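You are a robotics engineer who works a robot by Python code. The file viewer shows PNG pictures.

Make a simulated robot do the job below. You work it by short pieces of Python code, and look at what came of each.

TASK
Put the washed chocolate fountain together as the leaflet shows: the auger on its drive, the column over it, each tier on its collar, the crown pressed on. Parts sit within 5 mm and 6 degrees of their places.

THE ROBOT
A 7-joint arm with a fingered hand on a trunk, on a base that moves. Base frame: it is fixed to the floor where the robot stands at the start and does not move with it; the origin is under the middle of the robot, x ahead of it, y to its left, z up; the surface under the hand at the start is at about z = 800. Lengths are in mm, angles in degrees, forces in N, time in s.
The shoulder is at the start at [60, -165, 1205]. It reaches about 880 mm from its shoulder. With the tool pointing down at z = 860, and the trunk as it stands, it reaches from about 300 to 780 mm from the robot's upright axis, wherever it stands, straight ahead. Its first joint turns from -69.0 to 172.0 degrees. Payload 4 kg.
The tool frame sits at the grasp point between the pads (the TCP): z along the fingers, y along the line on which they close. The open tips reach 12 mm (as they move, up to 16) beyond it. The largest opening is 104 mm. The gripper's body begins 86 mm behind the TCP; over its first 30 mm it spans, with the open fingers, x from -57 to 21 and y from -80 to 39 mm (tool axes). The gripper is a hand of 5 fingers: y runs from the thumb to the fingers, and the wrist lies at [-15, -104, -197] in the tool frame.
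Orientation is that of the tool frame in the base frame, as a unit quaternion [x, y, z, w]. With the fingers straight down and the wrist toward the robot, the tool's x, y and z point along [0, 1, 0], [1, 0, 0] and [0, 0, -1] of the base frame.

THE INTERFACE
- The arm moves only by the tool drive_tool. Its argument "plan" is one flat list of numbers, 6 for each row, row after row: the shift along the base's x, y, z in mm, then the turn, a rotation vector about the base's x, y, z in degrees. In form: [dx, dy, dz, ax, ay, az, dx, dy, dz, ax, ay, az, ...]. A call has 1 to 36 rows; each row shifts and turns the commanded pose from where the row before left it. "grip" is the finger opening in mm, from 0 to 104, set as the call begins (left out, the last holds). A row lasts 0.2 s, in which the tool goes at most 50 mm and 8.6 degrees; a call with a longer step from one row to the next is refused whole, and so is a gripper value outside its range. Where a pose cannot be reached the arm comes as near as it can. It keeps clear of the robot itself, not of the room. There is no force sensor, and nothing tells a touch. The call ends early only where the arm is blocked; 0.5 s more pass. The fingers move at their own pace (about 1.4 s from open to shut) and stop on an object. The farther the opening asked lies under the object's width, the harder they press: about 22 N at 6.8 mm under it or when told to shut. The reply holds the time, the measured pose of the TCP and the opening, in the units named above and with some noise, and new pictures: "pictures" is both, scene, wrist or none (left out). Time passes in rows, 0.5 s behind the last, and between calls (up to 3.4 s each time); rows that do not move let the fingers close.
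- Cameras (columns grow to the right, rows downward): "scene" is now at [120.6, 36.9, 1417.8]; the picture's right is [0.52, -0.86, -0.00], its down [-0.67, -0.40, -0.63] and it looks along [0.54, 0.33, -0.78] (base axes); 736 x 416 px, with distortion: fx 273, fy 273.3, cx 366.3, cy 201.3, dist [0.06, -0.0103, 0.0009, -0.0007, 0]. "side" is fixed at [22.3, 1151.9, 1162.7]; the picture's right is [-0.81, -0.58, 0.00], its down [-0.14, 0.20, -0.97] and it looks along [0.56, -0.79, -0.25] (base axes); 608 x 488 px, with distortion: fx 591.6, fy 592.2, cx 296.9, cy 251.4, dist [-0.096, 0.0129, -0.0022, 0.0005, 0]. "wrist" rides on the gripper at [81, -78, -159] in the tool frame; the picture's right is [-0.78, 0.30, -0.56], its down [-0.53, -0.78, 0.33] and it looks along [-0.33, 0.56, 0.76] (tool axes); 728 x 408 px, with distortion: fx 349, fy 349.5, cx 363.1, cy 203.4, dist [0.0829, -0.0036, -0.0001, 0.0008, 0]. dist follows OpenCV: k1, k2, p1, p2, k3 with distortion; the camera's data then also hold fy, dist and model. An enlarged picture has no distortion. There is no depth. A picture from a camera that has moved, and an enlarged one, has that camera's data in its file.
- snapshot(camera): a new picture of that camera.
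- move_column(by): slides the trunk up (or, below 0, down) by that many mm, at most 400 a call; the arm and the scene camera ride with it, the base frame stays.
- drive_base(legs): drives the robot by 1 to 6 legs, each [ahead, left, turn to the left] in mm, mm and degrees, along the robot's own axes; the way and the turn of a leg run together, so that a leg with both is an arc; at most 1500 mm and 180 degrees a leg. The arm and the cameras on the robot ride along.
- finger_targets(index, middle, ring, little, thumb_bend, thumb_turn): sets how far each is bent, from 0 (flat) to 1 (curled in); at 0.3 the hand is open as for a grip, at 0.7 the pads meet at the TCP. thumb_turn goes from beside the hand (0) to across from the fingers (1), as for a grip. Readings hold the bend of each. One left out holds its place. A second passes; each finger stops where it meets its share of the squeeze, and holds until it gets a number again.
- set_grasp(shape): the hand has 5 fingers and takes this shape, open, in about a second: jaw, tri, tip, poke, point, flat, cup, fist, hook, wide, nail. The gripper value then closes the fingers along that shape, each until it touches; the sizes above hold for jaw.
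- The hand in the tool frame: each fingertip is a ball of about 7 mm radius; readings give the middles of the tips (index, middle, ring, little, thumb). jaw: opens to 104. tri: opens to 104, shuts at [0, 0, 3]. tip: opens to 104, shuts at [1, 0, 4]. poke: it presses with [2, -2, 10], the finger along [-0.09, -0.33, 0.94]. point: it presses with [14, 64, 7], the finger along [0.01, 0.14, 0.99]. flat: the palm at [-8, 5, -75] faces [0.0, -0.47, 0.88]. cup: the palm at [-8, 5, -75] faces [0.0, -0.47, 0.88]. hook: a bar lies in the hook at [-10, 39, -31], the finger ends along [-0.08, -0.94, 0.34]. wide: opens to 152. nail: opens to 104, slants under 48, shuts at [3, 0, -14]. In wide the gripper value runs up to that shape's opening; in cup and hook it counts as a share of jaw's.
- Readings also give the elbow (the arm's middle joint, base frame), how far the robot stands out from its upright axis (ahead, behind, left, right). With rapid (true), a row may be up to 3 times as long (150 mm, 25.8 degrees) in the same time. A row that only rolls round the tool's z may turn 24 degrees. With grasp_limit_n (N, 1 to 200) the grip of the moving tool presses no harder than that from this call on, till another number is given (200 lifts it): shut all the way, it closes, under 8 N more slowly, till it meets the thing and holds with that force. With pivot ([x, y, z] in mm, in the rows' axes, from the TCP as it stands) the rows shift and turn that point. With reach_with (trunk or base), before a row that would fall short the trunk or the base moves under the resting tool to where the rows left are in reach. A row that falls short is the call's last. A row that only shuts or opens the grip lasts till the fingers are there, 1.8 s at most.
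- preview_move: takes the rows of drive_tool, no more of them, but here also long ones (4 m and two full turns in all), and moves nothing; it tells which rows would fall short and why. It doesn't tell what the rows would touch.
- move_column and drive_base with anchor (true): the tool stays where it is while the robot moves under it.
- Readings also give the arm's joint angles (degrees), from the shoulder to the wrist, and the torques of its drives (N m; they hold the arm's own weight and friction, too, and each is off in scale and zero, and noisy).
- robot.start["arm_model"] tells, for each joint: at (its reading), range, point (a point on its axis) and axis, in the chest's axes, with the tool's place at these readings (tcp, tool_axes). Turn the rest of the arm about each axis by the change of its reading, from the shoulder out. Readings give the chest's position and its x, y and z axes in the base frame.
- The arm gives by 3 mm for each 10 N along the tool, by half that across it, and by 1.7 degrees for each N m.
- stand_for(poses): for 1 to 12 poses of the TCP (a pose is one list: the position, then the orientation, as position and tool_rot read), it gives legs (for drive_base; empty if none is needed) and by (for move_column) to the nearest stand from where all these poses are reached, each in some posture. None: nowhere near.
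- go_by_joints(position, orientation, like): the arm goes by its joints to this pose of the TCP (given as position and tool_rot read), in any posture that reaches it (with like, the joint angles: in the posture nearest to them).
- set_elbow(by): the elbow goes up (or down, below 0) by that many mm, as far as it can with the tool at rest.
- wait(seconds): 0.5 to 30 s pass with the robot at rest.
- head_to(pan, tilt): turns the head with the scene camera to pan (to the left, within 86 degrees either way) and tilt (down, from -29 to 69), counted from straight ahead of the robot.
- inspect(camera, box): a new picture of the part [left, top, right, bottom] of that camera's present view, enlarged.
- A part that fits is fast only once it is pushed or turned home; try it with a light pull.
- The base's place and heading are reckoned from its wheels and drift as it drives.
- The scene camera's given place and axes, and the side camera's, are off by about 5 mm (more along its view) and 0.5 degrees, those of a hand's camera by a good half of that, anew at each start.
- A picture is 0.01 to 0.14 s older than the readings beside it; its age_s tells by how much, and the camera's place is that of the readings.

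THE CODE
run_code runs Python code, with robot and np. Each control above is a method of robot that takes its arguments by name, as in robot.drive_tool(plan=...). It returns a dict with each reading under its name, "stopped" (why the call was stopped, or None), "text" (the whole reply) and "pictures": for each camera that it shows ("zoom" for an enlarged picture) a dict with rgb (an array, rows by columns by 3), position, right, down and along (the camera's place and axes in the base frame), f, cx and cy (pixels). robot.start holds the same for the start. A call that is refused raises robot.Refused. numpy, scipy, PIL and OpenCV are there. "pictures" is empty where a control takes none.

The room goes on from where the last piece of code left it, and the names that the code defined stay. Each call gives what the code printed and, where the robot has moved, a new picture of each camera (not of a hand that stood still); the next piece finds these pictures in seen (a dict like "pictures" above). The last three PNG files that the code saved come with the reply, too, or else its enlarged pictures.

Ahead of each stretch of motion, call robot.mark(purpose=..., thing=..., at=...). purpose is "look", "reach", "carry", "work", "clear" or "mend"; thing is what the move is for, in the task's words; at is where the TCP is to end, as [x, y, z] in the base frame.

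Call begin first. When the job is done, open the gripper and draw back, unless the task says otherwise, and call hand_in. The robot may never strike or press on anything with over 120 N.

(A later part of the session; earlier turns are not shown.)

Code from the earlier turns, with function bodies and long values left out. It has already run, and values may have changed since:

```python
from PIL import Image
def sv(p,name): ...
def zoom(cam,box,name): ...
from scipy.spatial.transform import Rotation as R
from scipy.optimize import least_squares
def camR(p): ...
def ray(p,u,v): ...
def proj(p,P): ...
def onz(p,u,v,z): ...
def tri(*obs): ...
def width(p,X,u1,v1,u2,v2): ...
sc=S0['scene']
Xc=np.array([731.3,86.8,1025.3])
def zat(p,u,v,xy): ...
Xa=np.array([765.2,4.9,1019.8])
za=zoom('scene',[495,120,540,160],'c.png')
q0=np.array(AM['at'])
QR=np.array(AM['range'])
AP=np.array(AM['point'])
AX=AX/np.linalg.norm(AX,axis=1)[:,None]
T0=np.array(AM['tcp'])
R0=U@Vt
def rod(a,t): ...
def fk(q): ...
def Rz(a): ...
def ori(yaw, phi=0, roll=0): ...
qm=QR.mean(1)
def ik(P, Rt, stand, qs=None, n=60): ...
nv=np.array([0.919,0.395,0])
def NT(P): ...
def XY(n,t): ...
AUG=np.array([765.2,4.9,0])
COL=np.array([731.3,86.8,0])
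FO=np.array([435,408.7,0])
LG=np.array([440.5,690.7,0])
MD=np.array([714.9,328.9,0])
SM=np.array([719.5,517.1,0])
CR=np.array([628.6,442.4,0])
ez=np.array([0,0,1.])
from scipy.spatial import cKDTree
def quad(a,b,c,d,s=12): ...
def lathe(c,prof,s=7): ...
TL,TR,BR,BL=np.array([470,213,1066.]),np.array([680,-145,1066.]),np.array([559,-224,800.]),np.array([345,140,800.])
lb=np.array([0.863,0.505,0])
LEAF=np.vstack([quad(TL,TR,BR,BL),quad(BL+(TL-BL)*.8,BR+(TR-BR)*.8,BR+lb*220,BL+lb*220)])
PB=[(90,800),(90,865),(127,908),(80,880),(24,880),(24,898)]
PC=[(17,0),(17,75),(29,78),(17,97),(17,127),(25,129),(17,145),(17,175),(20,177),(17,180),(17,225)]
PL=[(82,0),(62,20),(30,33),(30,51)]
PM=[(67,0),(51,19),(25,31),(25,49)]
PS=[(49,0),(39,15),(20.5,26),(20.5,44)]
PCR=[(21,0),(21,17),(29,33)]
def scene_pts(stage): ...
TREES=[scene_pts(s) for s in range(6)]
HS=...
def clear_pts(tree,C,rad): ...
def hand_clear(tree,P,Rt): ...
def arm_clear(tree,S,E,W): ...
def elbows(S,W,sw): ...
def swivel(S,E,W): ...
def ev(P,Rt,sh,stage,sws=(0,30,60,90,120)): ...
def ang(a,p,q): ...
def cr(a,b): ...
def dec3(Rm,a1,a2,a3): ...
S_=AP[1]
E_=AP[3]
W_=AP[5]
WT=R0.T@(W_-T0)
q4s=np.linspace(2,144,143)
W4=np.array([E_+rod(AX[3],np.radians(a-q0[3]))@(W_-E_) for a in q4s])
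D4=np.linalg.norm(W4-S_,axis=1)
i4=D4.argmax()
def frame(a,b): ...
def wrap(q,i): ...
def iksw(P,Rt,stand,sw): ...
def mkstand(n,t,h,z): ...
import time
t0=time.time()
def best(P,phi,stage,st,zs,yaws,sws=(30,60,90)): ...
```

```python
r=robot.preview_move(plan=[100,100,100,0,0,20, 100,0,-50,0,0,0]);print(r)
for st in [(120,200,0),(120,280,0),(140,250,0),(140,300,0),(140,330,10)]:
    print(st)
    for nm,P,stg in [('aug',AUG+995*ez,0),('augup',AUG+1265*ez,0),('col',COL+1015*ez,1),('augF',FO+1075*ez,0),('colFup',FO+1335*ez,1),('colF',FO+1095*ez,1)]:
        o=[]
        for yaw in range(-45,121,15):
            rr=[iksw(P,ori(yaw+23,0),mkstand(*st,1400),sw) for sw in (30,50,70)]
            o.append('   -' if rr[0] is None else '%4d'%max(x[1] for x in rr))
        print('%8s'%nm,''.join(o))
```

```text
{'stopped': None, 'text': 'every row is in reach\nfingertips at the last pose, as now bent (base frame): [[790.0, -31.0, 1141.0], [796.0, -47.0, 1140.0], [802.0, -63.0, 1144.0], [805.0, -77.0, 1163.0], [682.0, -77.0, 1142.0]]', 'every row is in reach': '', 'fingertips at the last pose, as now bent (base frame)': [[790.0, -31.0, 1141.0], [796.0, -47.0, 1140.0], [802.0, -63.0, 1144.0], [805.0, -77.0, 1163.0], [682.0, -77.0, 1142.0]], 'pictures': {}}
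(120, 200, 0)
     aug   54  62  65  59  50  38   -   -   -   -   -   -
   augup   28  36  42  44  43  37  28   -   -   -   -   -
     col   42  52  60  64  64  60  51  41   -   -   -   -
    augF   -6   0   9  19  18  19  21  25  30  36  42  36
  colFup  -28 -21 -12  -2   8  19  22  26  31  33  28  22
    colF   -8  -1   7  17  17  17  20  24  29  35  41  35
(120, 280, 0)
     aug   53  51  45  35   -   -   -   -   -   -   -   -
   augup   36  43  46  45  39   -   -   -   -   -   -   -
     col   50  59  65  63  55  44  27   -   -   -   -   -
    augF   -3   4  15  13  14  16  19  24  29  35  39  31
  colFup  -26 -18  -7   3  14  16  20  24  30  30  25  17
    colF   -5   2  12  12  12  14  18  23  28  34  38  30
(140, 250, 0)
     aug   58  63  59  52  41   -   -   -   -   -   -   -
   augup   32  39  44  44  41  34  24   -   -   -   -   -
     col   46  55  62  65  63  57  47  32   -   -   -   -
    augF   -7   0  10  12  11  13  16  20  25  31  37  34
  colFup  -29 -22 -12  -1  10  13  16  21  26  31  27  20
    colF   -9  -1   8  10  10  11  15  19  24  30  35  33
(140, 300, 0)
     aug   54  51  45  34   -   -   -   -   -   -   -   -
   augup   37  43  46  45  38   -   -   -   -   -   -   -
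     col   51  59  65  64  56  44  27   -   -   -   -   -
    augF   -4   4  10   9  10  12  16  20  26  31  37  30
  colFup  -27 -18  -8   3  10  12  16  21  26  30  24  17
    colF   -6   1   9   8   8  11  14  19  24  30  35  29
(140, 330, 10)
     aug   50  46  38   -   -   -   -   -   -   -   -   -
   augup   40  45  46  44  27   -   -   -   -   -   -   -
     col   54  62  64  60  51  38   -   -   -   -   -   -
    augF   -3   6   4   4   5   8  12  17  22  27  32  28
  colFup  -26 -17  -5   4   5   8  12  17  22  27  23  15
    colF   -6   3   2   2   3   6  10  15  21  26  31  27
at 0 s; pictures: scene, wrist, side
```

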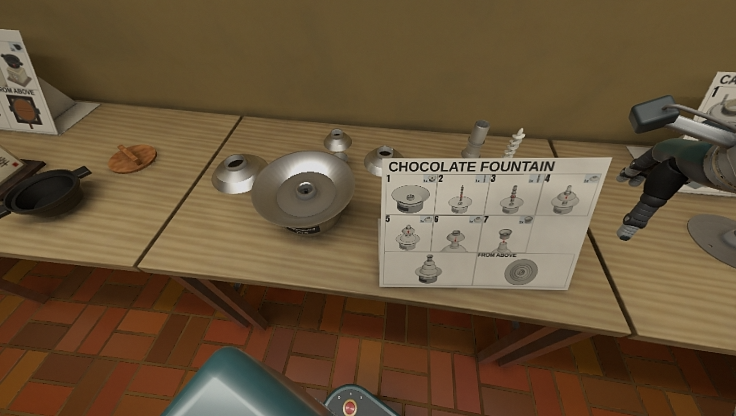

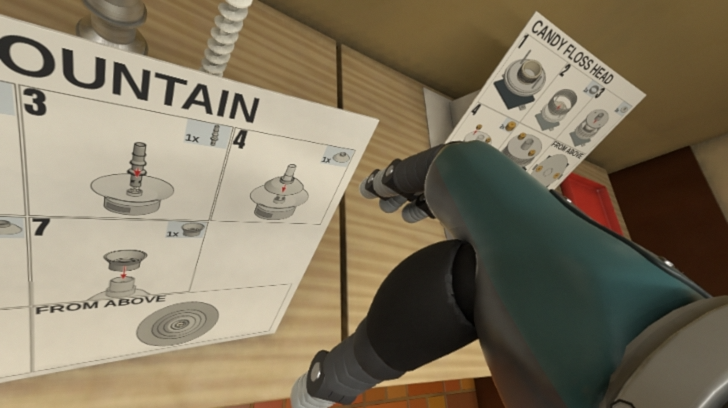

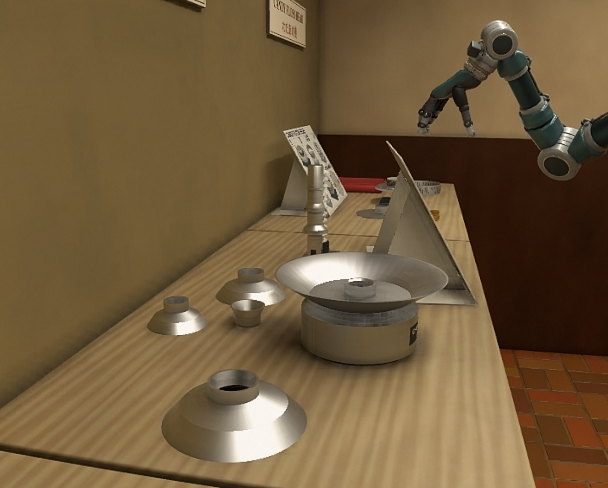

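```python
zp=zoom('scene',[296,183,314,197],'a.png')
zl=zoom('scene',[448,180,478,212],'b.png')
zl2=zoom('wrist',[130,295,225,355],'c.png')
print(zp['f'],zp['rgb'].shape)
for yaw in (0,15,30,45,60,75,90,105):
    o=[]
    for nm,P,stg in [('aug',AUG+992*ez,0),('augup',AUG+1265*ez,0),('col',COL+1012*ez,1),('augF',FO+1075*ez,0),('colFup',FO+1330*ez,1),('colF',FO+1092*ez,1)]:
        rr=[iksw(P,ori(yaw,0),[2.5,-2.4,0,1330],sw) for sw in (20,50,80)]
        o.append(nm+' -' if rr[0] is None else '%s m%d c%d d%d'%(nm,min(x[1] for x in rr),min(arm_clear(TREES[stg],*x[2:]) for x in rr),np.linalg.norm(rr[0][4]-rr[0][2])))
    print(yaw,' | '.join(o))
```

```text
4360.7 (416, 736, 3)
0 aug m16 c77 d636 | augup m15 c274 d634 | col m10 c92 d626 | augF m-25 c205 d623 | colFup - | colF m-25 c211 d621
15 aug m18 c77 d637 | augup m17 c278 d635 | col m13 c92 d623 | augF m-19 c191 d603 | colFup m-32 c311 d631 | colF m-20 c197 d601
30 aug m19 c79 d647 | augup m18 c290 d645 | col m14 c94 d629 | augF m-15 c183 d589 | colFup m-29 c292 d618 | colF m-16 c190 d587
45 aug - | augup - | col m14 c98 d642 | augF m-13 c174 d582 | colFup m-25 c282 d612 | colF m-13 c182 d581
60 aug - | augup - | col - | augF m-11 c163 d585 | colFup m-23 c281 d614 | colF m-12 c172 d583
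75 aug - | augup - | col - | augF m-11 c155 d595 | colFup m-21 c288 d624 | colF m-11 c165 d594
90 aug - | augup - | col - | augF m-12 c152 d612 | colFup m-21 c307 d641 | colF m-12 c163 d611
105 aug - | augup - | col - | augF m-15 c155 d635 | colFup - | colF m-15 c167 d634
at 0 s; pictures: a.png, b.png, c.png
```

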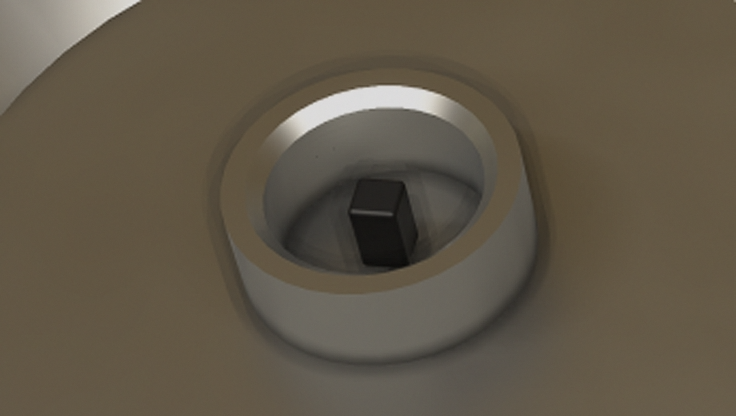

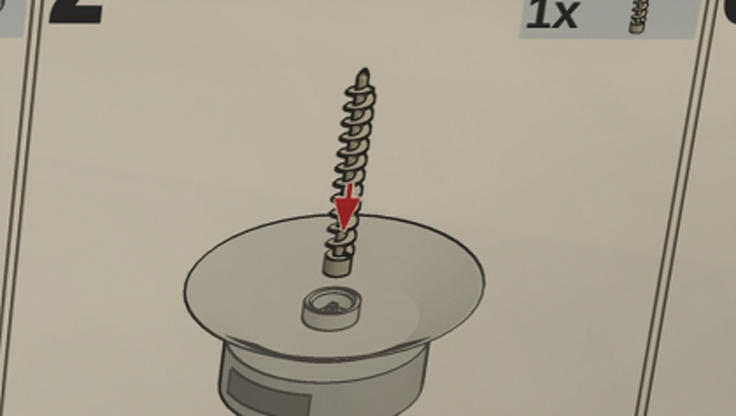

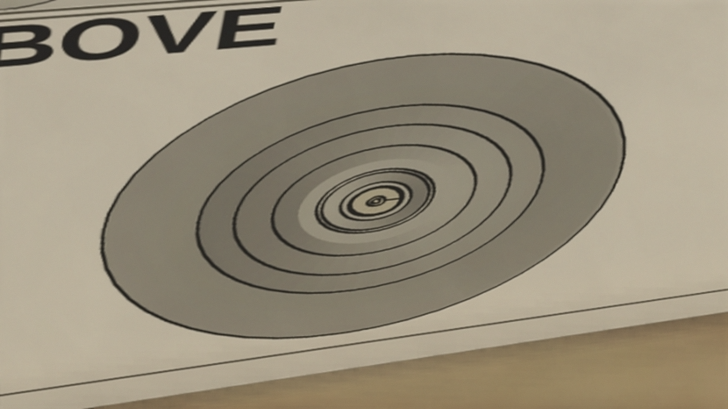

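```python
zl3=zoom('wrist',[165,315,195,333],'a.png')
pc=[onz(zp,u,v,894.1) for u,v in [(358,179),(404,181),(397,214),(349,211)]]
pc=np.array(pc);print(pc,pc.mean(0))
for i in range(4):
    d=pc[(i+1)%4]-pc[i];print(round(np.linalg.norm(d),1),round(np.degrees(np.arctan2(d[1],d[0])),1))
print('peg foot',zat(zp,387,266,pc[2:].mean(0)))
# auger flight end: find z at which it is 13.2 from the axis
for z in (1000,1002,1004,1006,1008,1010):
    P=onz(za,444,147,z);d=P-Xa;print(z,round(np.hypot(*d[:2]),1),round(np.degrees(np.arctan2(d[1],d[0])),1))
za2=zoom('side',[308,160,334,182],'b.png')
for sw in (20,40,60,80):
    print(sw,iksw(FO+1075*ez,ori(60,0),[2.5,-2.4,0,1330],sw)[0],iksw(FO+1330*ez,ori(60,0),[2.5,-2.4,0,1330],sw)[0],iksw(AUG+992*ez,ori(10,0),[2.5,-2.4,0,1330],sw)[0])
```

```text
[[436.2 413.4 894.1]
 [439.6 406.8 894.1]
 [433.5 403.3 894.1]
 [430.1 410.3 894.1]] [434.9 408.5 894.1]
7.5 -62.4
7.0 -150.3
7.8 116.2
6.8 27.1
peg foot [431.8 406.9 881. ]
1000 17.7 -42.9
1002 15.4 -50.4
1004 13.4 -60.2
1006 12.0 -72.8
1008 11.2 -88.0
1010 11.4 -104.0
20 [ 47.5 -34.4 -51.3  62.5  18.1 -77.7   5.8] [ 83.8 -46.5 -23.3  50.2  22.2 -95.8   4.7] [ 59.6  -4.8 -25.3  38.3  13.  -59.3  10.9]
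40 [ 57.5 -29.  -63.4  62.5  32.5 -73.1  15.8] [ 89.4 -39.4 -37.7  50.2  40.7 -91.2  12.2] [ 63.2   0.4 -44.1  38.3  27.9 -57.   18.3]
60 [ 68.  -25.5 -75.8  62.5  46.5 -66.4  24.5] [ 96.6 -33.5 -51.6  50.2  58.5 -84.6  17.8] [ 68.3   4.1 -63.3  38.3  42.9 -53.1  25. ]
80 [ 79.  -24.1 -88.6  62.5  60.1 -57.8  31.7] [104.8 -29.3 -65.6  50.2  76.  -76.6  21.2] [ 74.4   6.  -82.8  38.3  58.3 -47.9  30.5]
at 0 s; pictures: a.png, b.png
```

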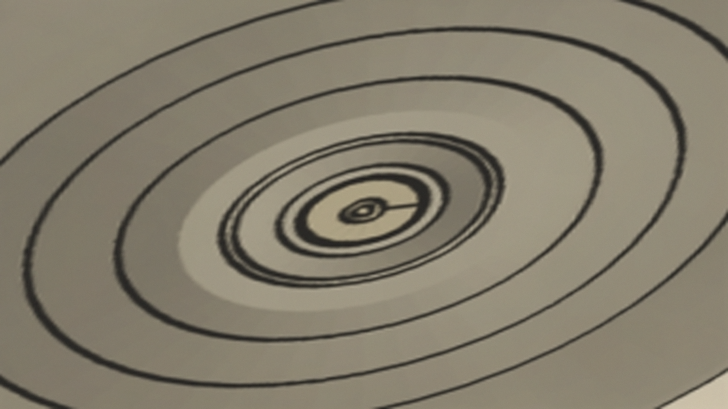

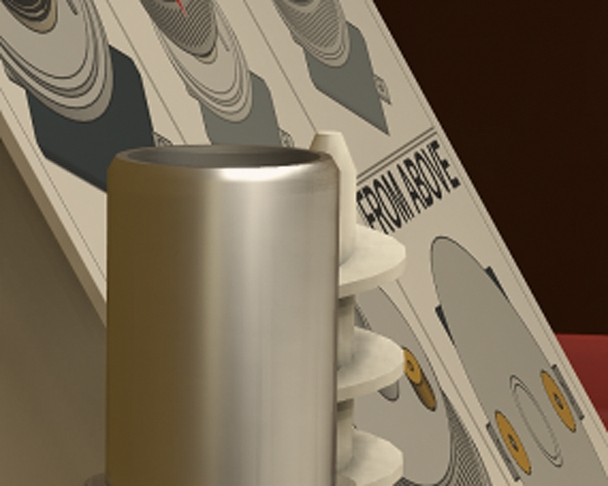

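```python
for st in ([0,0,30,1340],[0,0,40,1340],[-20,80,30,1340],[-20,80,30,1380],[-30,150,25,1360]):
  print(st)
  for yaw in (25,40,55):
    o=[]
    for nm,P,stg in [('aug',AUG+992*ez,0),('augup',AUG+1265*ez,0),('col',COL+1012*ez,1),('augF',FO+1075*ez,0),('colFup',FO+1330*ez,1),('colF',FO+1092*ez,1)]:
        rr=[iksw(P,ori(yaw,0),st,sw) for sw in (25,50,75)]
        o.append(nm+' -' if rr[0] is None else '%s m%d/%d c%d d%d'%(nm,min(x[1] for x in rr),max(x[1] for x in rr),min(arm_clear(TREES[stg],*x[2:]) for x in rr),np.linalg.norm(rr[0][4]-rr[0][2])))
    print('  ',yaw,' | '.join(o))
```

```text
[0, 0, 30, 1340]
   25 aug m45/64 c67 d570 | augup m17/41 c210 d563 | col m40/58 c78 d547 | augF m13/26 c133 d515 | colFup m-5/9 c199 d544 | colF m13/24 c136 d513
   40 aug m44/60 c69 d585 | augup m19/43 c220 d578 | col m41/63 c79 d559 | augF m16/32 c131 d504 | colFup m-1/18 c191 d534 | colF m16/32 c135 d502
   55 aug m42/51 c72 d606 | augup m18/41 c231 d600 | col m39/63 c80 d578 | augF m19/36 c127 d502 | colFup m3/26 c187 d531 | colF m18/36 c130 d500
[0, 0, 40, 1340]
   25 aug m42/63 c64 d551 | augup m14/40 c194 d544 | col m37/57 c74 d525 | augF m11/22 c111 d486 | colFup m-10/6 c173 d516 | colF m9/21 c112 d484
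   40 aug m42/65 c65 d567 | augup m16/43 c203 d560 | col m38/62 c75 d538 | augF m17/32 c112 d475 | colFup m-6/14 c166 d506 | colF m15/30 c112 d473
   55 aug m39/58 c68 d589 | augup m15/41 c212 d582 | col m37/63 c75 d557 | augF m22/41 c113 d473 | colFup m-1/23 c162 d504 | colF m20/40 c114 d470
[-20, 80, 30, 1340]
   25 aug m46/59 c69 d586 | augup m20/43 c220 d579 | col m41/61 c79 d551 | augF m11/24 c119 d455 | colFup m-13/7 c161 d487 | colF m8/22 c120 d452
   40 aug m45/52 c72 d605 | augup m20/43 c231 d598 | col m40/64 c80 d567 | augF m17/33 c122 d447 | colFup m-8/16 c155 d480 | colF m14/32 c124 d445
   55 aug m41/41 c77 d628 | augup m19/38 c246 d621 | col m38/59 c83 d588 | augF m21/42 c119 d448 | colFup m-3/25 c154 d481 | colF m19/41 c120 d446
[-20, 80, 30, 1380]
   25 aug m52/55 c75 d598 | augup m22/46 c234 d572 | col m46/65 c86 d562 | augF m16/27 c139 d462 | colFup m-11/9 c171 d473 | colF m14/26 c142 d459
   40 aug m47/47 c78 d616 | augup m23/46 c245 d591 | col m45/63 c88 d577 | augF m22/37 c142 d455 | colFup m-6/18 c166 d466 | colF m20/36 c143 d451
   55 aug m34/34 c83 d639 | augup m21/42 c258 d615 | col m42/55 c92 d598 | augF m27/44 c138 d456 | colFup m-1/27 c166 d467 | colF m24/43 c139 d452
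[-30, 150, 25, 1360]
   25 aug m47/47 c76 d616 | augup m25/46 c242 d600 | col m45/64 c85 d573 | augF m12/26 c132 d422 | colFup m-15/8 c152 d445 | colF m10/25 c134 d419
   40 aug m36/36 c80 d636 | augup m24/43 c256 d621 | col m43/58 c88 d590 | augF m18/35 c136 d418 | colFup m-10/18 c147 d441 | colF m16/34 c137 d414
   55 aug - | augup m23/29 c281 d646 | col m40/48 c93 d613 | augF m22/36 c132 d422 | colFup m-5/27 c147 d445 | colF m20/35 c132 d419
at 0 s; pictures: none, as the robot has not moved
```

```python
from scipy.interpolate import CubicSpline, PchipInterpolator
from scipy.spatial.transform import Slerp
ST={}
def upd(r,sync=False):
    ST['r']=r;ST['P']=np.array(r['position'],float);ST['R']=R.from_quat(r['tool_rot']).as_matrix()
    if sync: ST['cP']=ST['P'].copy();ST['cR']=ST['R'].copy()
    return r
def yawphi(Rm):
    f=lambda x:R.from_matrix(ori(*x)@Rm.T).as_rotvec()
    y0=np.degrees(np.arctan2(Rm[1,1],Rm[0,1]))
    return least_squares(f,[y0,0,0]).x
def curstand():
    r=ST['r'];c=r['chest position'];a=r['chest axes'][0];return [c[0],c[1],np.degrees(np.arctan2(a[1],a[0])),c[2]]
def show(r=None):
    r=r or ST['r'];s=curstand();q=np.array(r['joint angles']);t,Rm,pts,_=fk(q)
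    print('t',r['time'],'stop',r['stopped'],'P',ST['P'],'cmd',ST['cP'],'ypr',yawphi(ST['R']),'grip',r['grip_width'])
    print('  q',q,'sw %.0f'%swivel(pts[1],pts[3],pts[5]),'elbow',r['elbow'],'stand',np.array(s),'tq',r['joint torques'])
robot.mark(purpose='reach',thing='auger',at=[765,5,992])
upd(robot.move_column(by=180),True);show()
upd(robot.drive_base(legs=[[0,0,32]]),True);show()
upd(robot.head_to(pan=-8,tilt=54),True);show()
print(ST['r']['text'])
```

```text
t 2.8 stop None P [ 537.2 -158.  1272.1] cmd [ 537.2 -158.  1272.1] ypr [-0.1  0.1  0.2] grip 103.5
  q [  53.9   31.2  -23.2  116.7   39.2 -115.6   36.2] sw 38 elbow [308.3, -336.8, 1225.9] stand [   3.2   -3.6    0.  1383.9] tq [16.45, 1.55, 5.48, 1.19, -0.57, 0.93, -0.13]
t 4.9 stop None P [ 538.5  159.1 1273.5] cmd [ 538.5  159.1 1273.5] ypr [32.8  0.   0.2] grip 103.5
  q [  53.9   31.2  -23.2  116.6   39.2 -115.6   36.2] sw 38 elbow [441.1, -112.4, 1226.9] stand [   6.1   -1.6   32.8 1383.8] tq [16.62, 1.79, 5.34, 1.02, -0.64, 1.08, -0.06]
t 6.3 stop None P [ 538.   159.8 1272.8] cmd [ 538.   159.8 1272.8] ypr [32.8  0.   0.2] grip 103.5
  q [  54.    31.1  -23.2  116.6   39.1 -115.6   36.2] sw 38 elbow [441.1, -112.4, 1226.9] stand [   6.2   -1.1   32.9 1383.8] tq [15.84, 1.79, 5.42, 1.81, -0.62, 0.98, -0.16]
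time: 6.3
position: [538.0, 159.8, 1272.8]
tool_rot: [0.479, 0.878, -0.001, -0.001]
grip_width: 103.5
shape: jaw
bend: [0.3, 0.3, 0.3, 0.3, 0.3, 0.97]
fingertips: [[5.7, 57.9, 2.5], [-11.3, 59.5, 3.6], [-28.3, 59.5, -0.1], [-43.1, 56.9, -17.7], [-0.1, -59.2, 1.6]]
joint angles: [54.0, 31.1, -23.2, 116.6, 39.1, -115.6, 36.2]
joint torques: [15.84, 1.79, 5.42, 1.81, -0.62, 0.98, -0.16]
elbow: [441.1, -112.4, 1226.9]
trunk travel left (down, up): [-879.0, 31.0]
robot x, y, heading: [1.8, -0.3, 32.7]
stands out: [615.0, 240.0, 240.0, 413.0]
chest position: [6.2, -1.1, 1383.8]
chest axes: [[0.84, 0.5426, -0.0026], [-0.5426, 0.84, 0.0024], [0.0035, -0.0006, 1.0]]
head pan, tilt: [-7.9, 53.9]
at 6 s; pictures: scene, wrist, side
```

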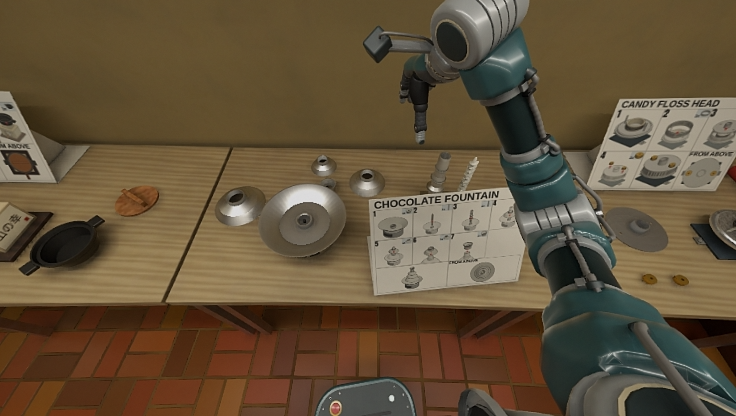

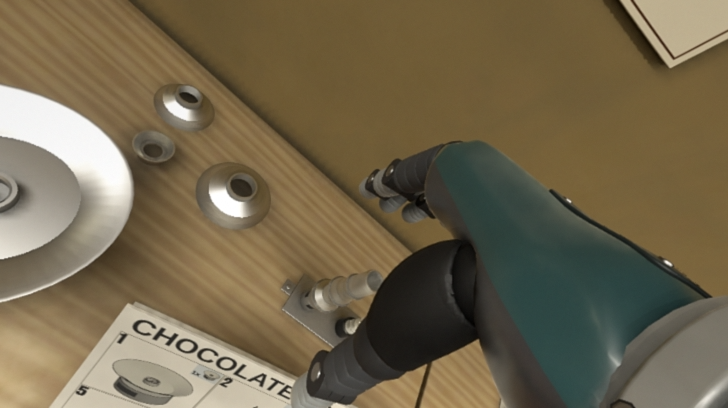

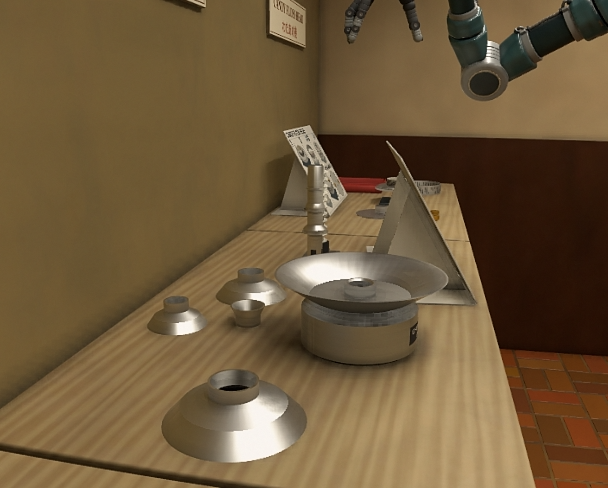

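```python
w1=zoom('wrist',[265,255,405,365],'a.png')
s1=zoom('scene',[415,140,505,200],'b.png')
s2=zoom('scene',[285,207,325,234],'c.png')
W1=seen['wrist'];SC1=seen['scene']
print({a:b for a,b in SC1.items() if a!='rgb'}, seen['side']['position'])
print(proj(s1,[Xc,Xa]),proj(w1,[Xc,Xa]),proj(s2,[[435,408.6,897.5],[435,408.5,894.1]]))
```

```text
{'position': array([ 115.8,   57.8, 1592.8]), 'right': array([ 0.4, -0.9, -0. ]), 'down': array([-0.7, -0.3, -0.6]), 'along': array([ 0.5,  0.2, -0.8]), 'f': 273.0, 'cx': 366.3, 'cy': 201.3, 'fy': 273.3, 'dist': array([ 0.1, -0. ,  0. , -0. ,  0. ]), 'model': 'radial', 'age_s': 0.028} [  22.3 1151.9 1162.7]
[[284.7 114.9]
 [495.  130.6]] [[536.8  93.9]
 [684.3 232.8]] [[375.5 189. ]
 [379.1 198.5]]
at 6 s; pictures: a.png, b.png, c.png
```

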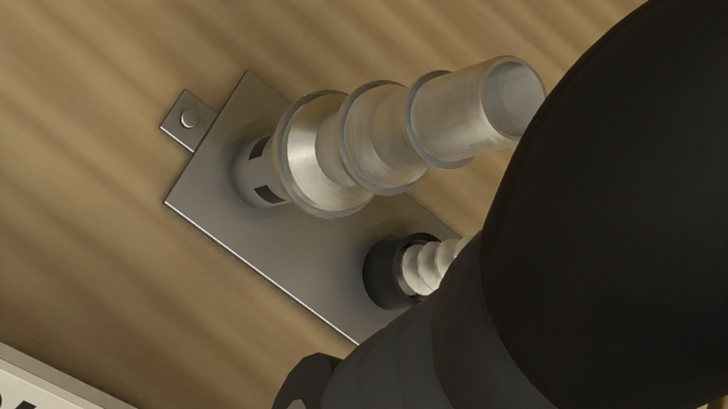

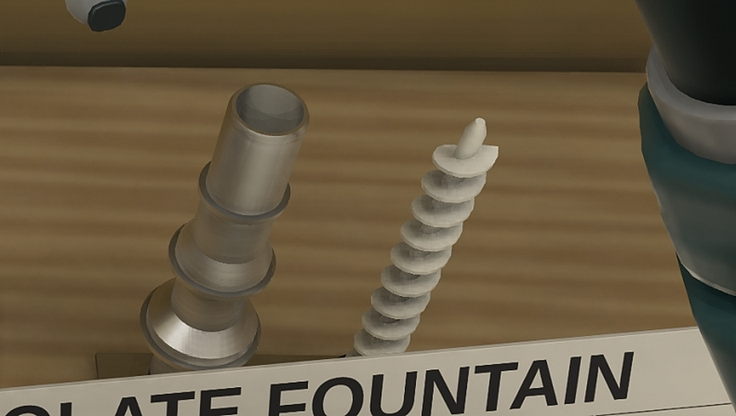

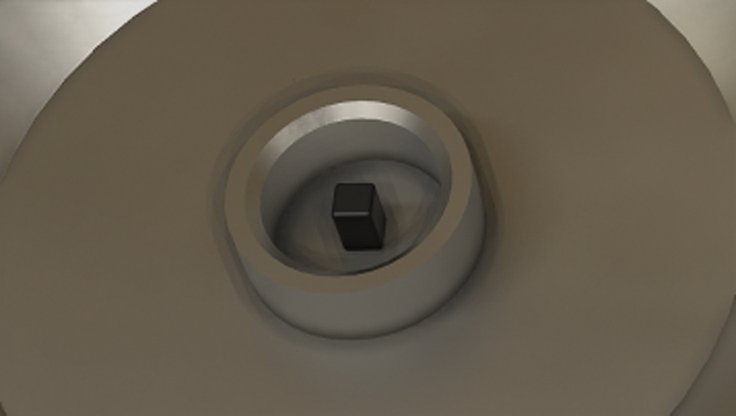

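```python
Xa1,e=tri((s1,480,121),(za2,328,133));print('auger tip scene+side',Xa1,e)
Xc1,e=tri((s1,270,109),(w1,513,98));print('col top scene+wrist',Xc1,e, tri((s1,270,109),(za2,224,158)))
def mkrows(wps,speed=35,rspeed=6.5,ease=True,nmin=2):
    # wps: list of (P,R) after the commanded pose; smooth path, eased timing
    Ps=[ST['cP']]+[np.array(w[0],float) for w in wps];Rs=[ST['cR']]+[w[1] for w in wps]
    rv=np.array([R.from_matrix(x@Rs[0].T).as_rotvec() for x in Rs]);Ps=np.array(Ps)
    seg=[max(np.linalg.norm(Ps[i+1]-Ps[i])/speed,np.degrees(R.from_matrix(Rs[i+1]@Rs[i].T).magnitude())/rspeed,1e-3) for i in range(len(wps))]
    s=np.r_[0,np.cumsum(seg)];f=PchipInterpolator(s,np.c_[Ps,rv])
    ss=np.linspace(0,s[-1],400);X=f(ss)
    dl=np.maximum(np.linalg.norm(np.diff(X[:,:3],axis=0),axis=1)/speed,np.degrees(np.linalg.norm(np.diff(X[:,3:],axis=0),axis=1))/rspeed)+1e-9
    L=np.r_[0,np.cumsum(dl)]
    n=max(nmin,int(np.ceil(L[-1]+(2 if ease and L[-1]>1 else 0))))
    w=np.minimum(1,np.minimum(np.arange(1,n+1),np.arange(n,0,-1))/3) if ease else np.ones(n)
    u=np.interp(np.cumsum(w)/w.sum()*L[-1],L,ss);X=f(u)
    rows=[];pP=Ps[0];pR=Rs[0];poses=[]
    for x in X:
        Rn=R.from_rotvec(x[3:]).as_matrix()@Rs[0]
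        rows.append(np.r_[x[:3]-pP,np.degrees(R.from_matrix(Rn@pR.T).as_rotvec())]);pP=x[:3];pR=Rn;poses.append((pP,pR))
    return np.array(rows),poses
def flat(rows): return [round(float(v),3) for v in np.array(rows).ravel()]
def go(wps,grip=None,speed=35,rspeed=6.5,ease=True,nmin=2,hold=0,**kw):
    rows,poses=mkrows(wps,speed,rspeed,ease,nmin)
    if hold: rows=np.vstack([rows,np.zeros((hold,6))])
    assert len(rows)<=36,len(rows)
    if grip is not None: kw['grip']=grip
    r=robot.drive_tool(plan=flat(rows),**kw);upd(r)
    ST['cP'],ST['cR']=poses[-1][0].copy(),poses[-1][1].copy()
    if r['stopped']: print(r['text'])
    show();return r
def grip(w,**kw):
    r=robot.drive_tool(plan=[0]*6,grip=w,**kw);upd(r);show();print('  tips',r['fingertips'],r['bend']);return r
upd(robot.set_grasp(shape='tri'));print(ST['r']['fingertips'],ST['r']['bend'])
YA=42
go([(np.array([690,55,1190.]),ori(39)),(np.array([Xa1[0]+1,Xa1[1],1060.]),ori(YA))],grip=56)
print(ST['r']['fingertips'],ST['r']['bend'])
```

```text
auger tip scene+side [ 763.3   11.5 1022.1] [1.6, 1.6]
col top scene+wrist [ 709.6   93.6 1043.6] [2.3, 2.3] (array([ 728.2,   92.7, 1027.2]), [1.3, 1.3])
[[8.9, 57.9, 3.0], [-9.0, 59.1, 3.7], [-25.2, -8.2, -49.5], [-37.1, -9.6, -55.3], [-0.1, -59.2, 1.6]] [0.31, 0.3, 0.92, 0.93, 0.3, 0.97]
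t 11.2 stop None P [ 762.1   11.8 1063.4] cmd [ 764.3   11.5 1060. ] ypr [42.2 -0.2  0.2] grip 54.8
  q [ 39.3  45.4 -18.1  69.9  54.9 -66.3 -12.5] sw 48 elbow [408.9, -213.9, 1206.0] stand [   5.6   -2.6   32.9 1383.9] tq [15.83, 8.49, 6.13, 4.28, -0.11, 0.9, -0.11]
[[9.1, 34.6, 4.4], [-7.9, 35.6, 2.5], [-25.4, -6.7, -55.1], [-36.3, -8.6, -62.1], [0.1, -36.5, 2.9]] [0.48, 0.49, 0.95, 0.96, 0.5, 1.0]
at 11 s; pictures: scene, wrist, side
```

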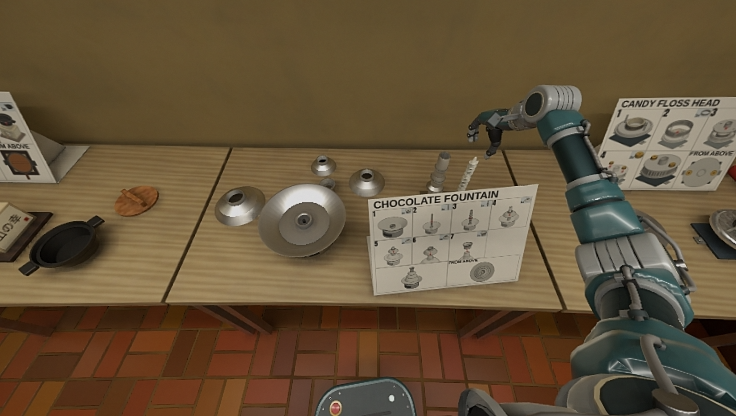

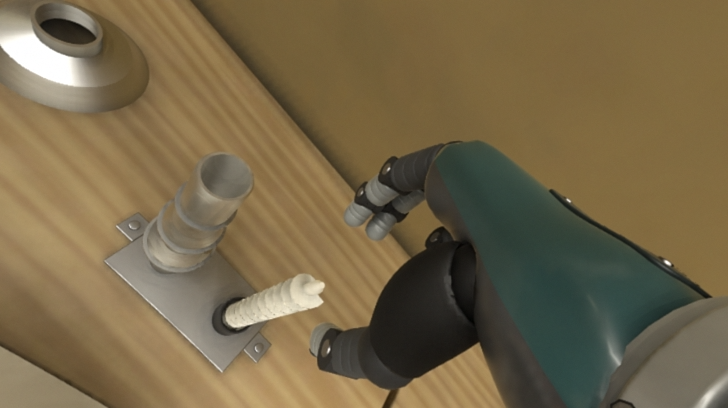

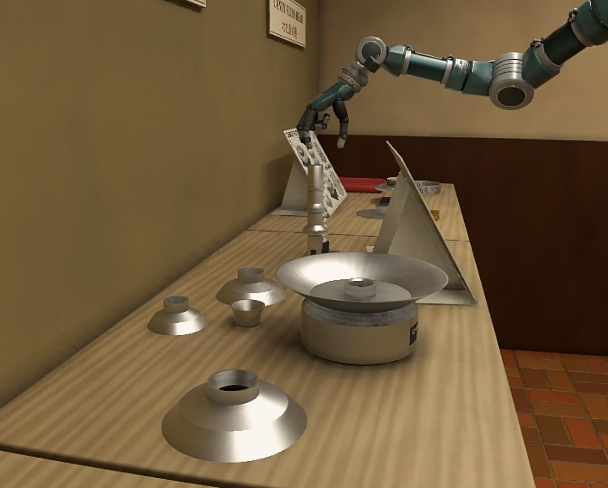

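```python
from PIL import ImageDraw
def tips(): return ST['P']+np.array(ST['r']['fingertips'])@ST['R'].T
def over(p,name,pts=(),balls=(),circles=(),lines=()):
    im=Image.fromarray(p['rgb']).copy();d=ImageDraw.Draw(im)
    for X in balls:
        u,v=proj(p,X)[0];rr=7*p['f']/((X-p['position'])@p['along']);d.ellipse([u-rr,v-rr,u+rr,v+rr],outline=(0,255,0))
    for X in pts:
        u,v=proj(p,X)[0];d.line([u-5,v,u+5,v],fill=(255,0,0));d.line([u,v-5,u,v+5],fill=(255,0,0))
    for c in circles:
        C=circ(*c);uv=proj(p,C)
        for u,v in uv[::2]: d.ellipse([u-.7,v-.7,u+.7,v+.7],fill=(255,0,0))
    for a,b in lines:
        uv=proj(p,[a,b]);d.line([*uv[0],*uv[1]],fill=(0,200,255))
    im.save(name)
def circ(c,r,ax=None,n=72):
    ax=ez if ax is None else np.array(ax)/np.linalg.norm(ax);e1=np.cross([0,1.,0],ax);e1/=np.linalg.norm(e1);e2=np.cross(ax,e1)
    a=np.linspace(0,2*np.pi,n,endpoint=False)[:,None];return np.array(c)+r*(np.cos(a)*e1+np.sin(a)*e2)
def zq(cam,box): 
    r=robot.inspect(camera=cam,box=[int(round(b)) for b in box]);return r['pictures']['zoom']
r=robot.inspect(camera='wrist',box=[190,170,430,380]);print(r.keys());w2=r['pictures']['zoom']
s3=zq('scene',[450,110,530,175]);d3=zq('side',[285,110,365,185])
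T=tips()
for p,nm in ((w2,'a.png'),(s3,'b.png'),(d3,'c.png')): over(p,nm,pts=[Xa1],balls=T[[0,1,4]])
print(w2['position'],ST['R'].T@(w2['position']-ST['P']))
```

```text
dict_keys(['stopped', 'text', '1.98 times; it has an f, cx and cy of its own', 'pictures'])
[ 650.3   19.  1222.9] [  79.9  -78.4 -159.6]
at 11 s; pictures: a.png, b.png, c.png
```

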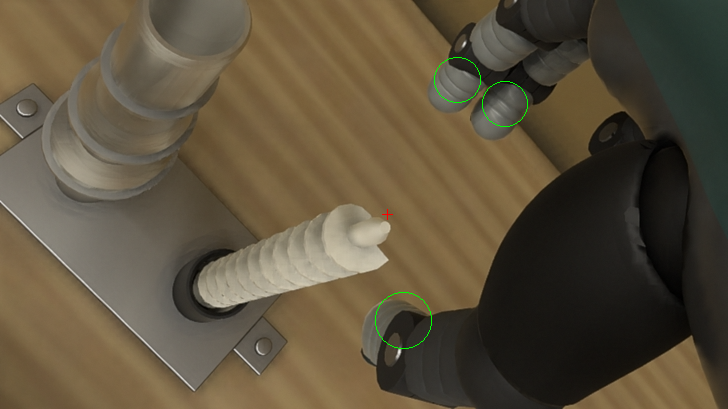

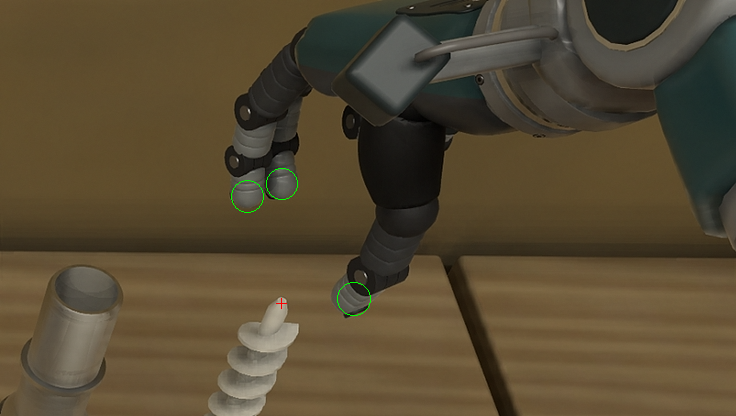

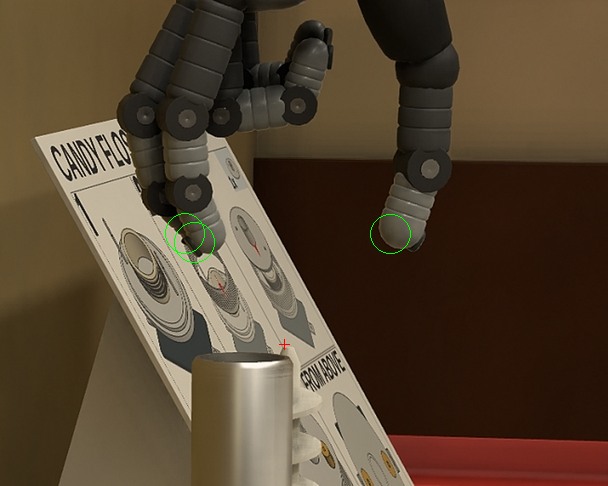

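```python
obs={'w':(w2,[(450,90),(493,118),(388,330)],(387,226)),'s':(s3,[(248,196),(282,185),(349,296)],(281,300)),'d':(d3,[(206,235),None,(402,232)],(284,347))}
cor={}
for k,(p,tp,tg) in obs.items():
    offs=[]
    for X,uv in zip(T[[0,1,4]],tp):
        if uv is None: continue
        o,d=ray(p,*uv);v=X-o;offs.append(v-d*(v@d))
    off=np.mean(offs,0);q=dict(p);q['position']=p['position']+off;cor[k]=(q,*tg);print(k,off,np.array(offs).tolist().__len__())
for ks in ('wsd','ws','wd','sd'):
    X,e=tri(*[cor[k] for k in ks]);print(ks,X,e,'tool',ST['R'].T@(X-ST['P']))
Xa2=tri(*cor.values())[0]
pw=cor['w'][0]
for z in (1002,1004,1006,1008):
    P=onz(pw,389,259,z);d=P-Xa2;P2=onz(cor['s'][0],298,324,z);d2=P2-Xa2
    print(z,round(np.hypot(*d[:2]),1),round(np.degrees(np.arctan2(d[1],d[0])),1),'|',round(np.hypot(*d2[:2]),1),round(np.degrees(np.arctan2(d2[1],d2[0])),1))
print(tri((pw,389,259),(cor['s'][0],298,324)))
print('holder top',zat(pw,217,283,Xa2),onz(pw,217,283,838))
w3=zoom('wrist',[275,260,345,320],'a.png')
```

```text
w [3.4 1.7 2.4] 3
s [-0.1 -0.7 -0.1] 3
d [ 3.4  2.3 -1.6] 2
wsd [ 768.5   10.5 1019. ] [0.9, 0.6, 0.5] tool [-5.1  4.  44.4]
ws [ 767.4   10.5 1020.1] [0.7, 0.7] tool [-4.3  3.2 43.3]
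wd [ 768.7   10.  1018.9] [0.6, 0.6] tool [-5.6  3.8 44.5]
sd [ 768.6   11.2 1019.2] [0.1, 0.1] tool [-4.7  4.5 44.2]
1002 13.4 -68.2 | 13.3 -56.9
1004 12.9 -72.3 | 12.0 -65.4
1006 12.4 -76.8 | 11.1 -75.6
1008 12.0 -81.5 | 10.5 -87.1
(array([ 771.3,   -0.8, 1006.1]), [0.7, 0.7])
holder top [768.3   8.6 818. ] [762.7   9.2 838. ]
at 11 s; pictures: a.png
```

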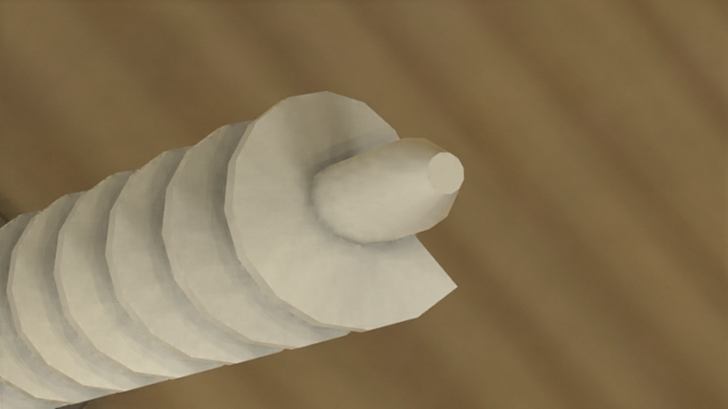

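```python
a=onz(w3,415,234,1006);b=onz(w3,457,287,1006);print('flight end azimuth',np.degrees(np.arctan2(*(b-a)[[1,0]])),np.linalg.norm(b-a))
pc=np.array([onz(s2,u,v,894) for u,v in [(335,183),(375,183),(371,214),(332,214)]]);print(pc.mean(0),[round(np.degrees(np.arctan2(*(pc[(i+1)%4]-pc[i])[[1,0]])),1) for i in range(4)])
def rel(P,Rm=None):
    # a wanted measured pose -> commanded pose
    return (np.array(P,float)+ST['cP']-ST['P'], ST['cR'] if Rm is None else Rm)
robot.mark(purpose='reach',thing='auger',at=[768,10.4,995.5])
P1=np.array([768,10.4,995.5])
go([rel(P1+[0,0,40]),rel(P1)],speed=22)
w4=zq('wrist',[250,160,450,360]);s4=zq('scene',[450,120,520,180]);d4=zq('side',[285,140,365,215])
T=tips()
for p,nm in ((w4,'a.png'),(s4,'b.png'),(d4,'c.png')): over(p,nm,pts=[Xa2],balls=T[[0,1,4]])
```

```text
flight end azimuth -70.64419938155845 6.753337430416151
[432.9 413.1 894. ] [np.float64(-65.1), np.float64(-153.8), np.float64(114.9), np.float64(28.0)]
t 12.8 stop None P [767.7   9.5 993.6] cmd [770.2  10.1 992.1] ypr [42.2 -0.2  0.2] grip 54.8
  q [ 36.9  41.7 -18.6  61.4  54.8 -58.2 -18.4] sw 47 elbow [401.9, -198.4, 1189.6] stand [   5.7   -2.4   32.9 1383.9] tq [15.62, 8.64, 6.19, 5.18, -0.07, 1.02, -0.11]
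at 13 s; pictures: scene, wrist, side, a.png, b.png, c.png
```

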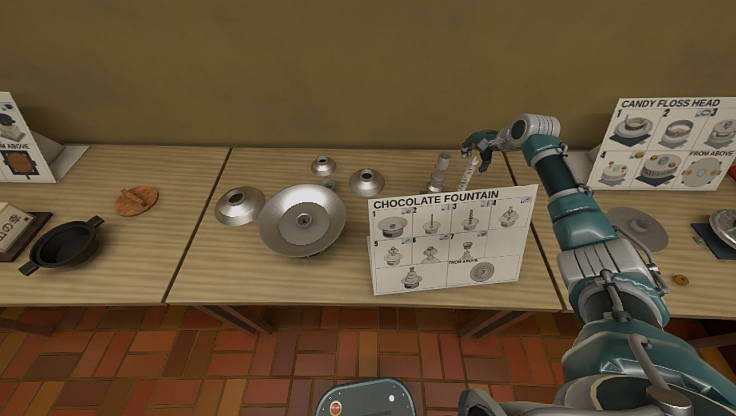

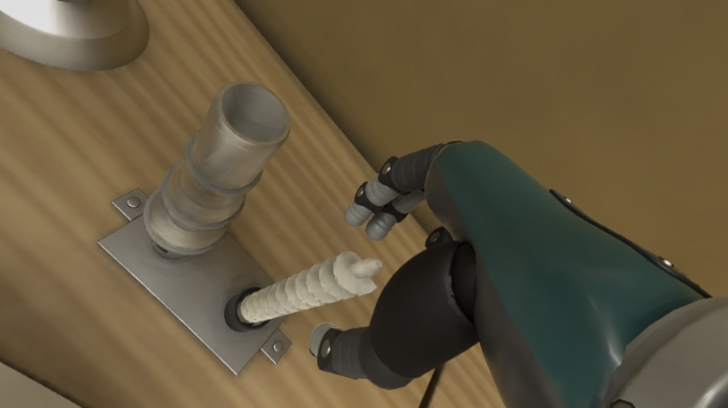

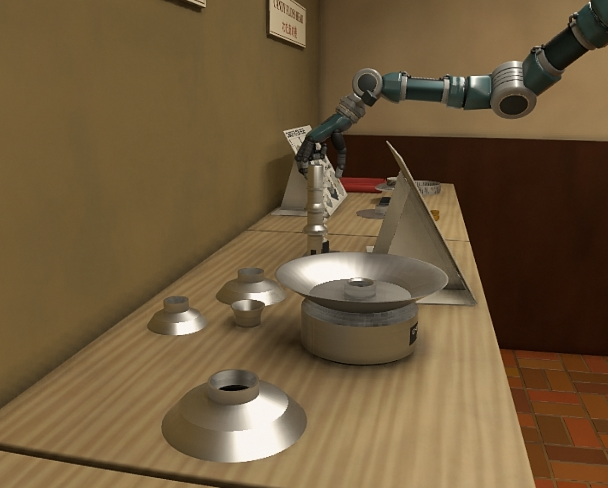

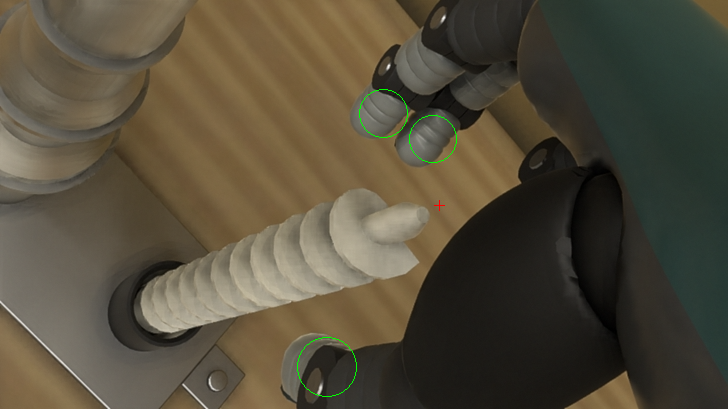

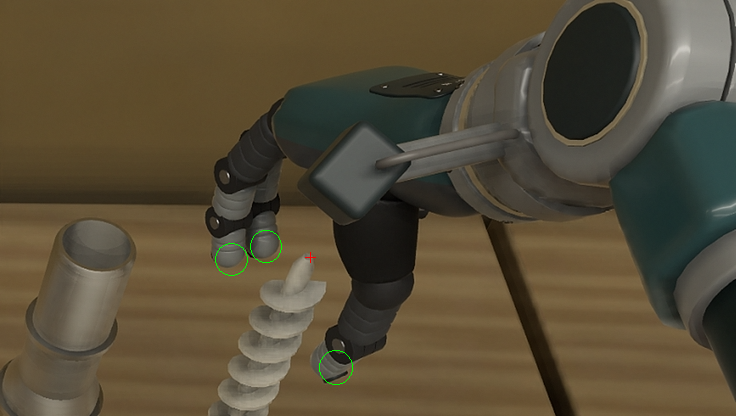

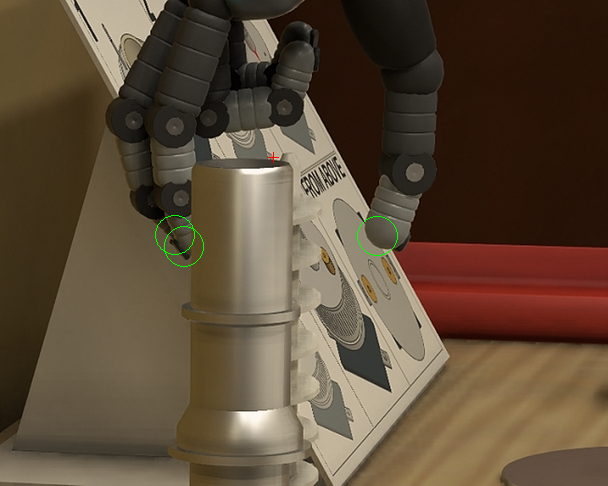

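```python
grip(0,grasp_limit_n=16)
w5=zq('wrist',[250,160,450,360]);s5=zq('scene',[450,120,520,180]);d5=zq('side',[285,140,365,265])
T=tips()
for p,nm in ((w5,'a.png'),(s5,'b.png'),(d5,'c.png')): over(p,nm,pts=[Xa2],balls=T[[0,1,4]])
```

```text
t 15.0 stop None P [768.1   8.8 994. ] cmd [770.2  10.1 992.1] ypr [42.2 -0.2  0.1] grip 16.5
  q [ 36.9  41.7 -18.6  61.4  54.8 -58.2 -18.4] sw 47 elbow [401.9, -198.4, 1189.6] stand [   5.5   -2.4   32.9 1383.9] tq [15.57, 7.74, 5.5, 4.74, -0.05, 0.96, -0.16]
  tips [[8.9, 11.8, 4.3], [-7.6, 13.3, 3.6], [-25.4, -6.7, -55.1], [-36.3, -8.6, -62.1], [0.5, -20.8, 2.4]] [0.66, 0.65, 0.95, 0.96, 0.6, 1.0]
at 15 s; pictures: scene, wrist, side, a.png, b.png, c.png
```

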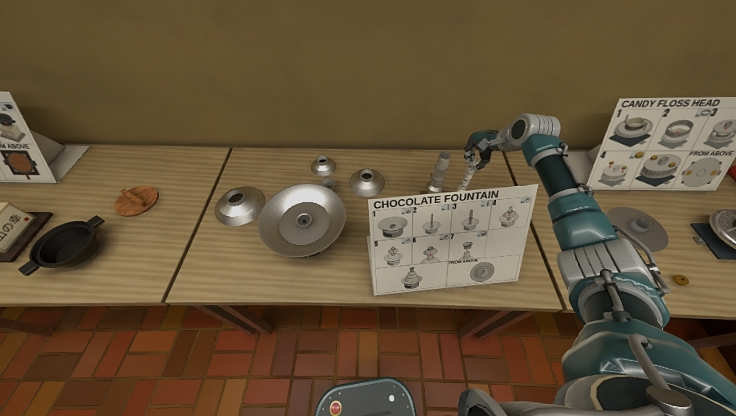

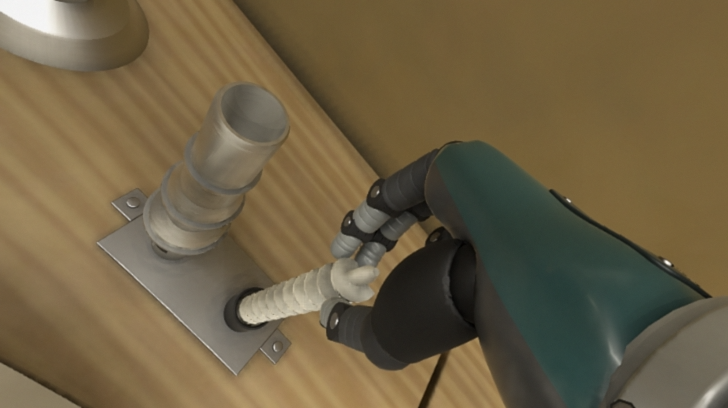

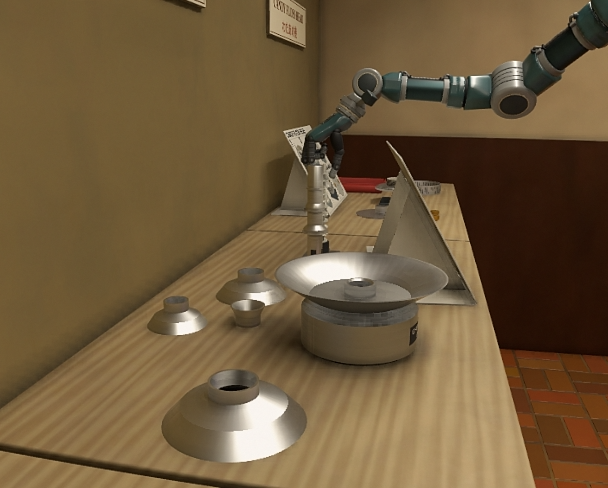

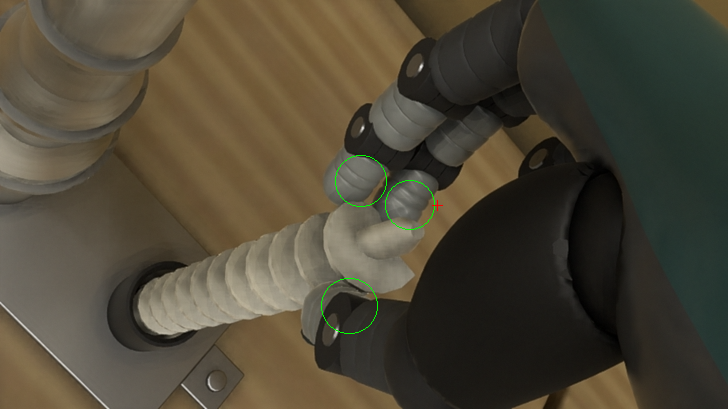

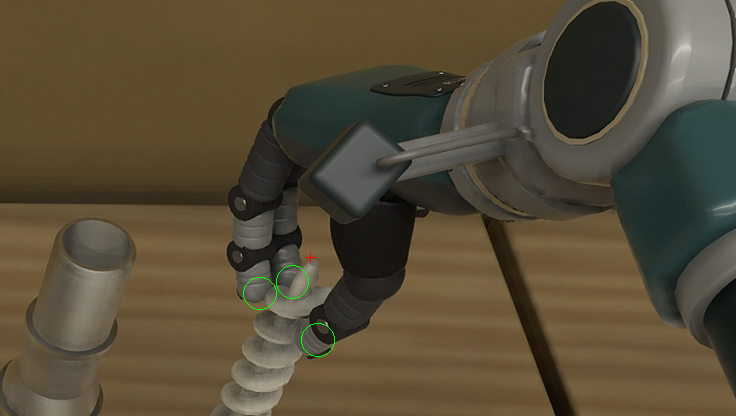

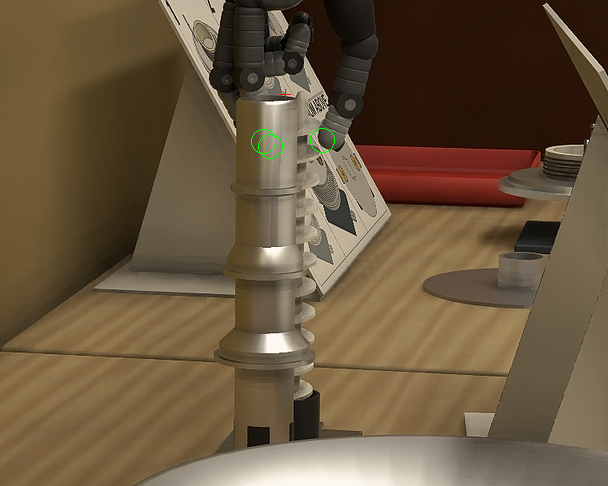

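```python
robot.mark(purpose='carry',thing='auger',at=[433,413,1070])
c=ST['cP'].copy();Rm=ST['cR']
rows=[[0,0,d,0,0,0] for d in (4,8,12,16,22,30,38,40,36,26,14)]
def raw(rows,**kw):
    rows=np.array(rows,float);r=robot.drive_tool(plan=flat(rows),**kw);upd(r)
    for x in rows:
        ST['cP']=ST['cP']+x[:3];ST['cR']=R.from_rotvec(np.radians(x[3:])).as_matrix()@ST['cR']
    if r['stopped']: print(r['text'])
    show();print('  tips',[r['fingertips'][i] for i in (0,1,4)]);return r
raw(rows)
w6=zq('wrist',[210,230,410,350]);sv(w6,'a.png')
u,v=proj(seen['scene'],ST['P']-[0,0,80])[0];s6=zq('scene',[u-70,v-50,u+70,v+50]);sv(s6,'b.png')
u,v=proj(seen['side'],ST['P']-[0,0,80])[0];d6=zq('side',[u-70,v-60,u+70,v+60]);sv(d6,'c.png')
```

```text
t 17.7 stop None P [ 768.2   10.5 1239.7] cmd [ 770.2   10.1 1238.1] ypr [42.2 -0.2  0.2] grip 0.0
  q [ 59.   47.3 -18.9  71.6  55.5 -86.5  -9.4] sw 40 elbow [450.3, -199.9, 1274.9] stand [   5.9   -2.4   32.9 1383.9] tq [17.12, 6.09, 5.8, 3.99, -0.07, 0.89, -0.02]
  tips [[8.8, 3.5, 4.4], [-9.1, 4.6, 3.9], [0.0, -6.7, 3.0]]
at 18 s; pictures: scene, wrist, side, a.png, b.png, c.png
```

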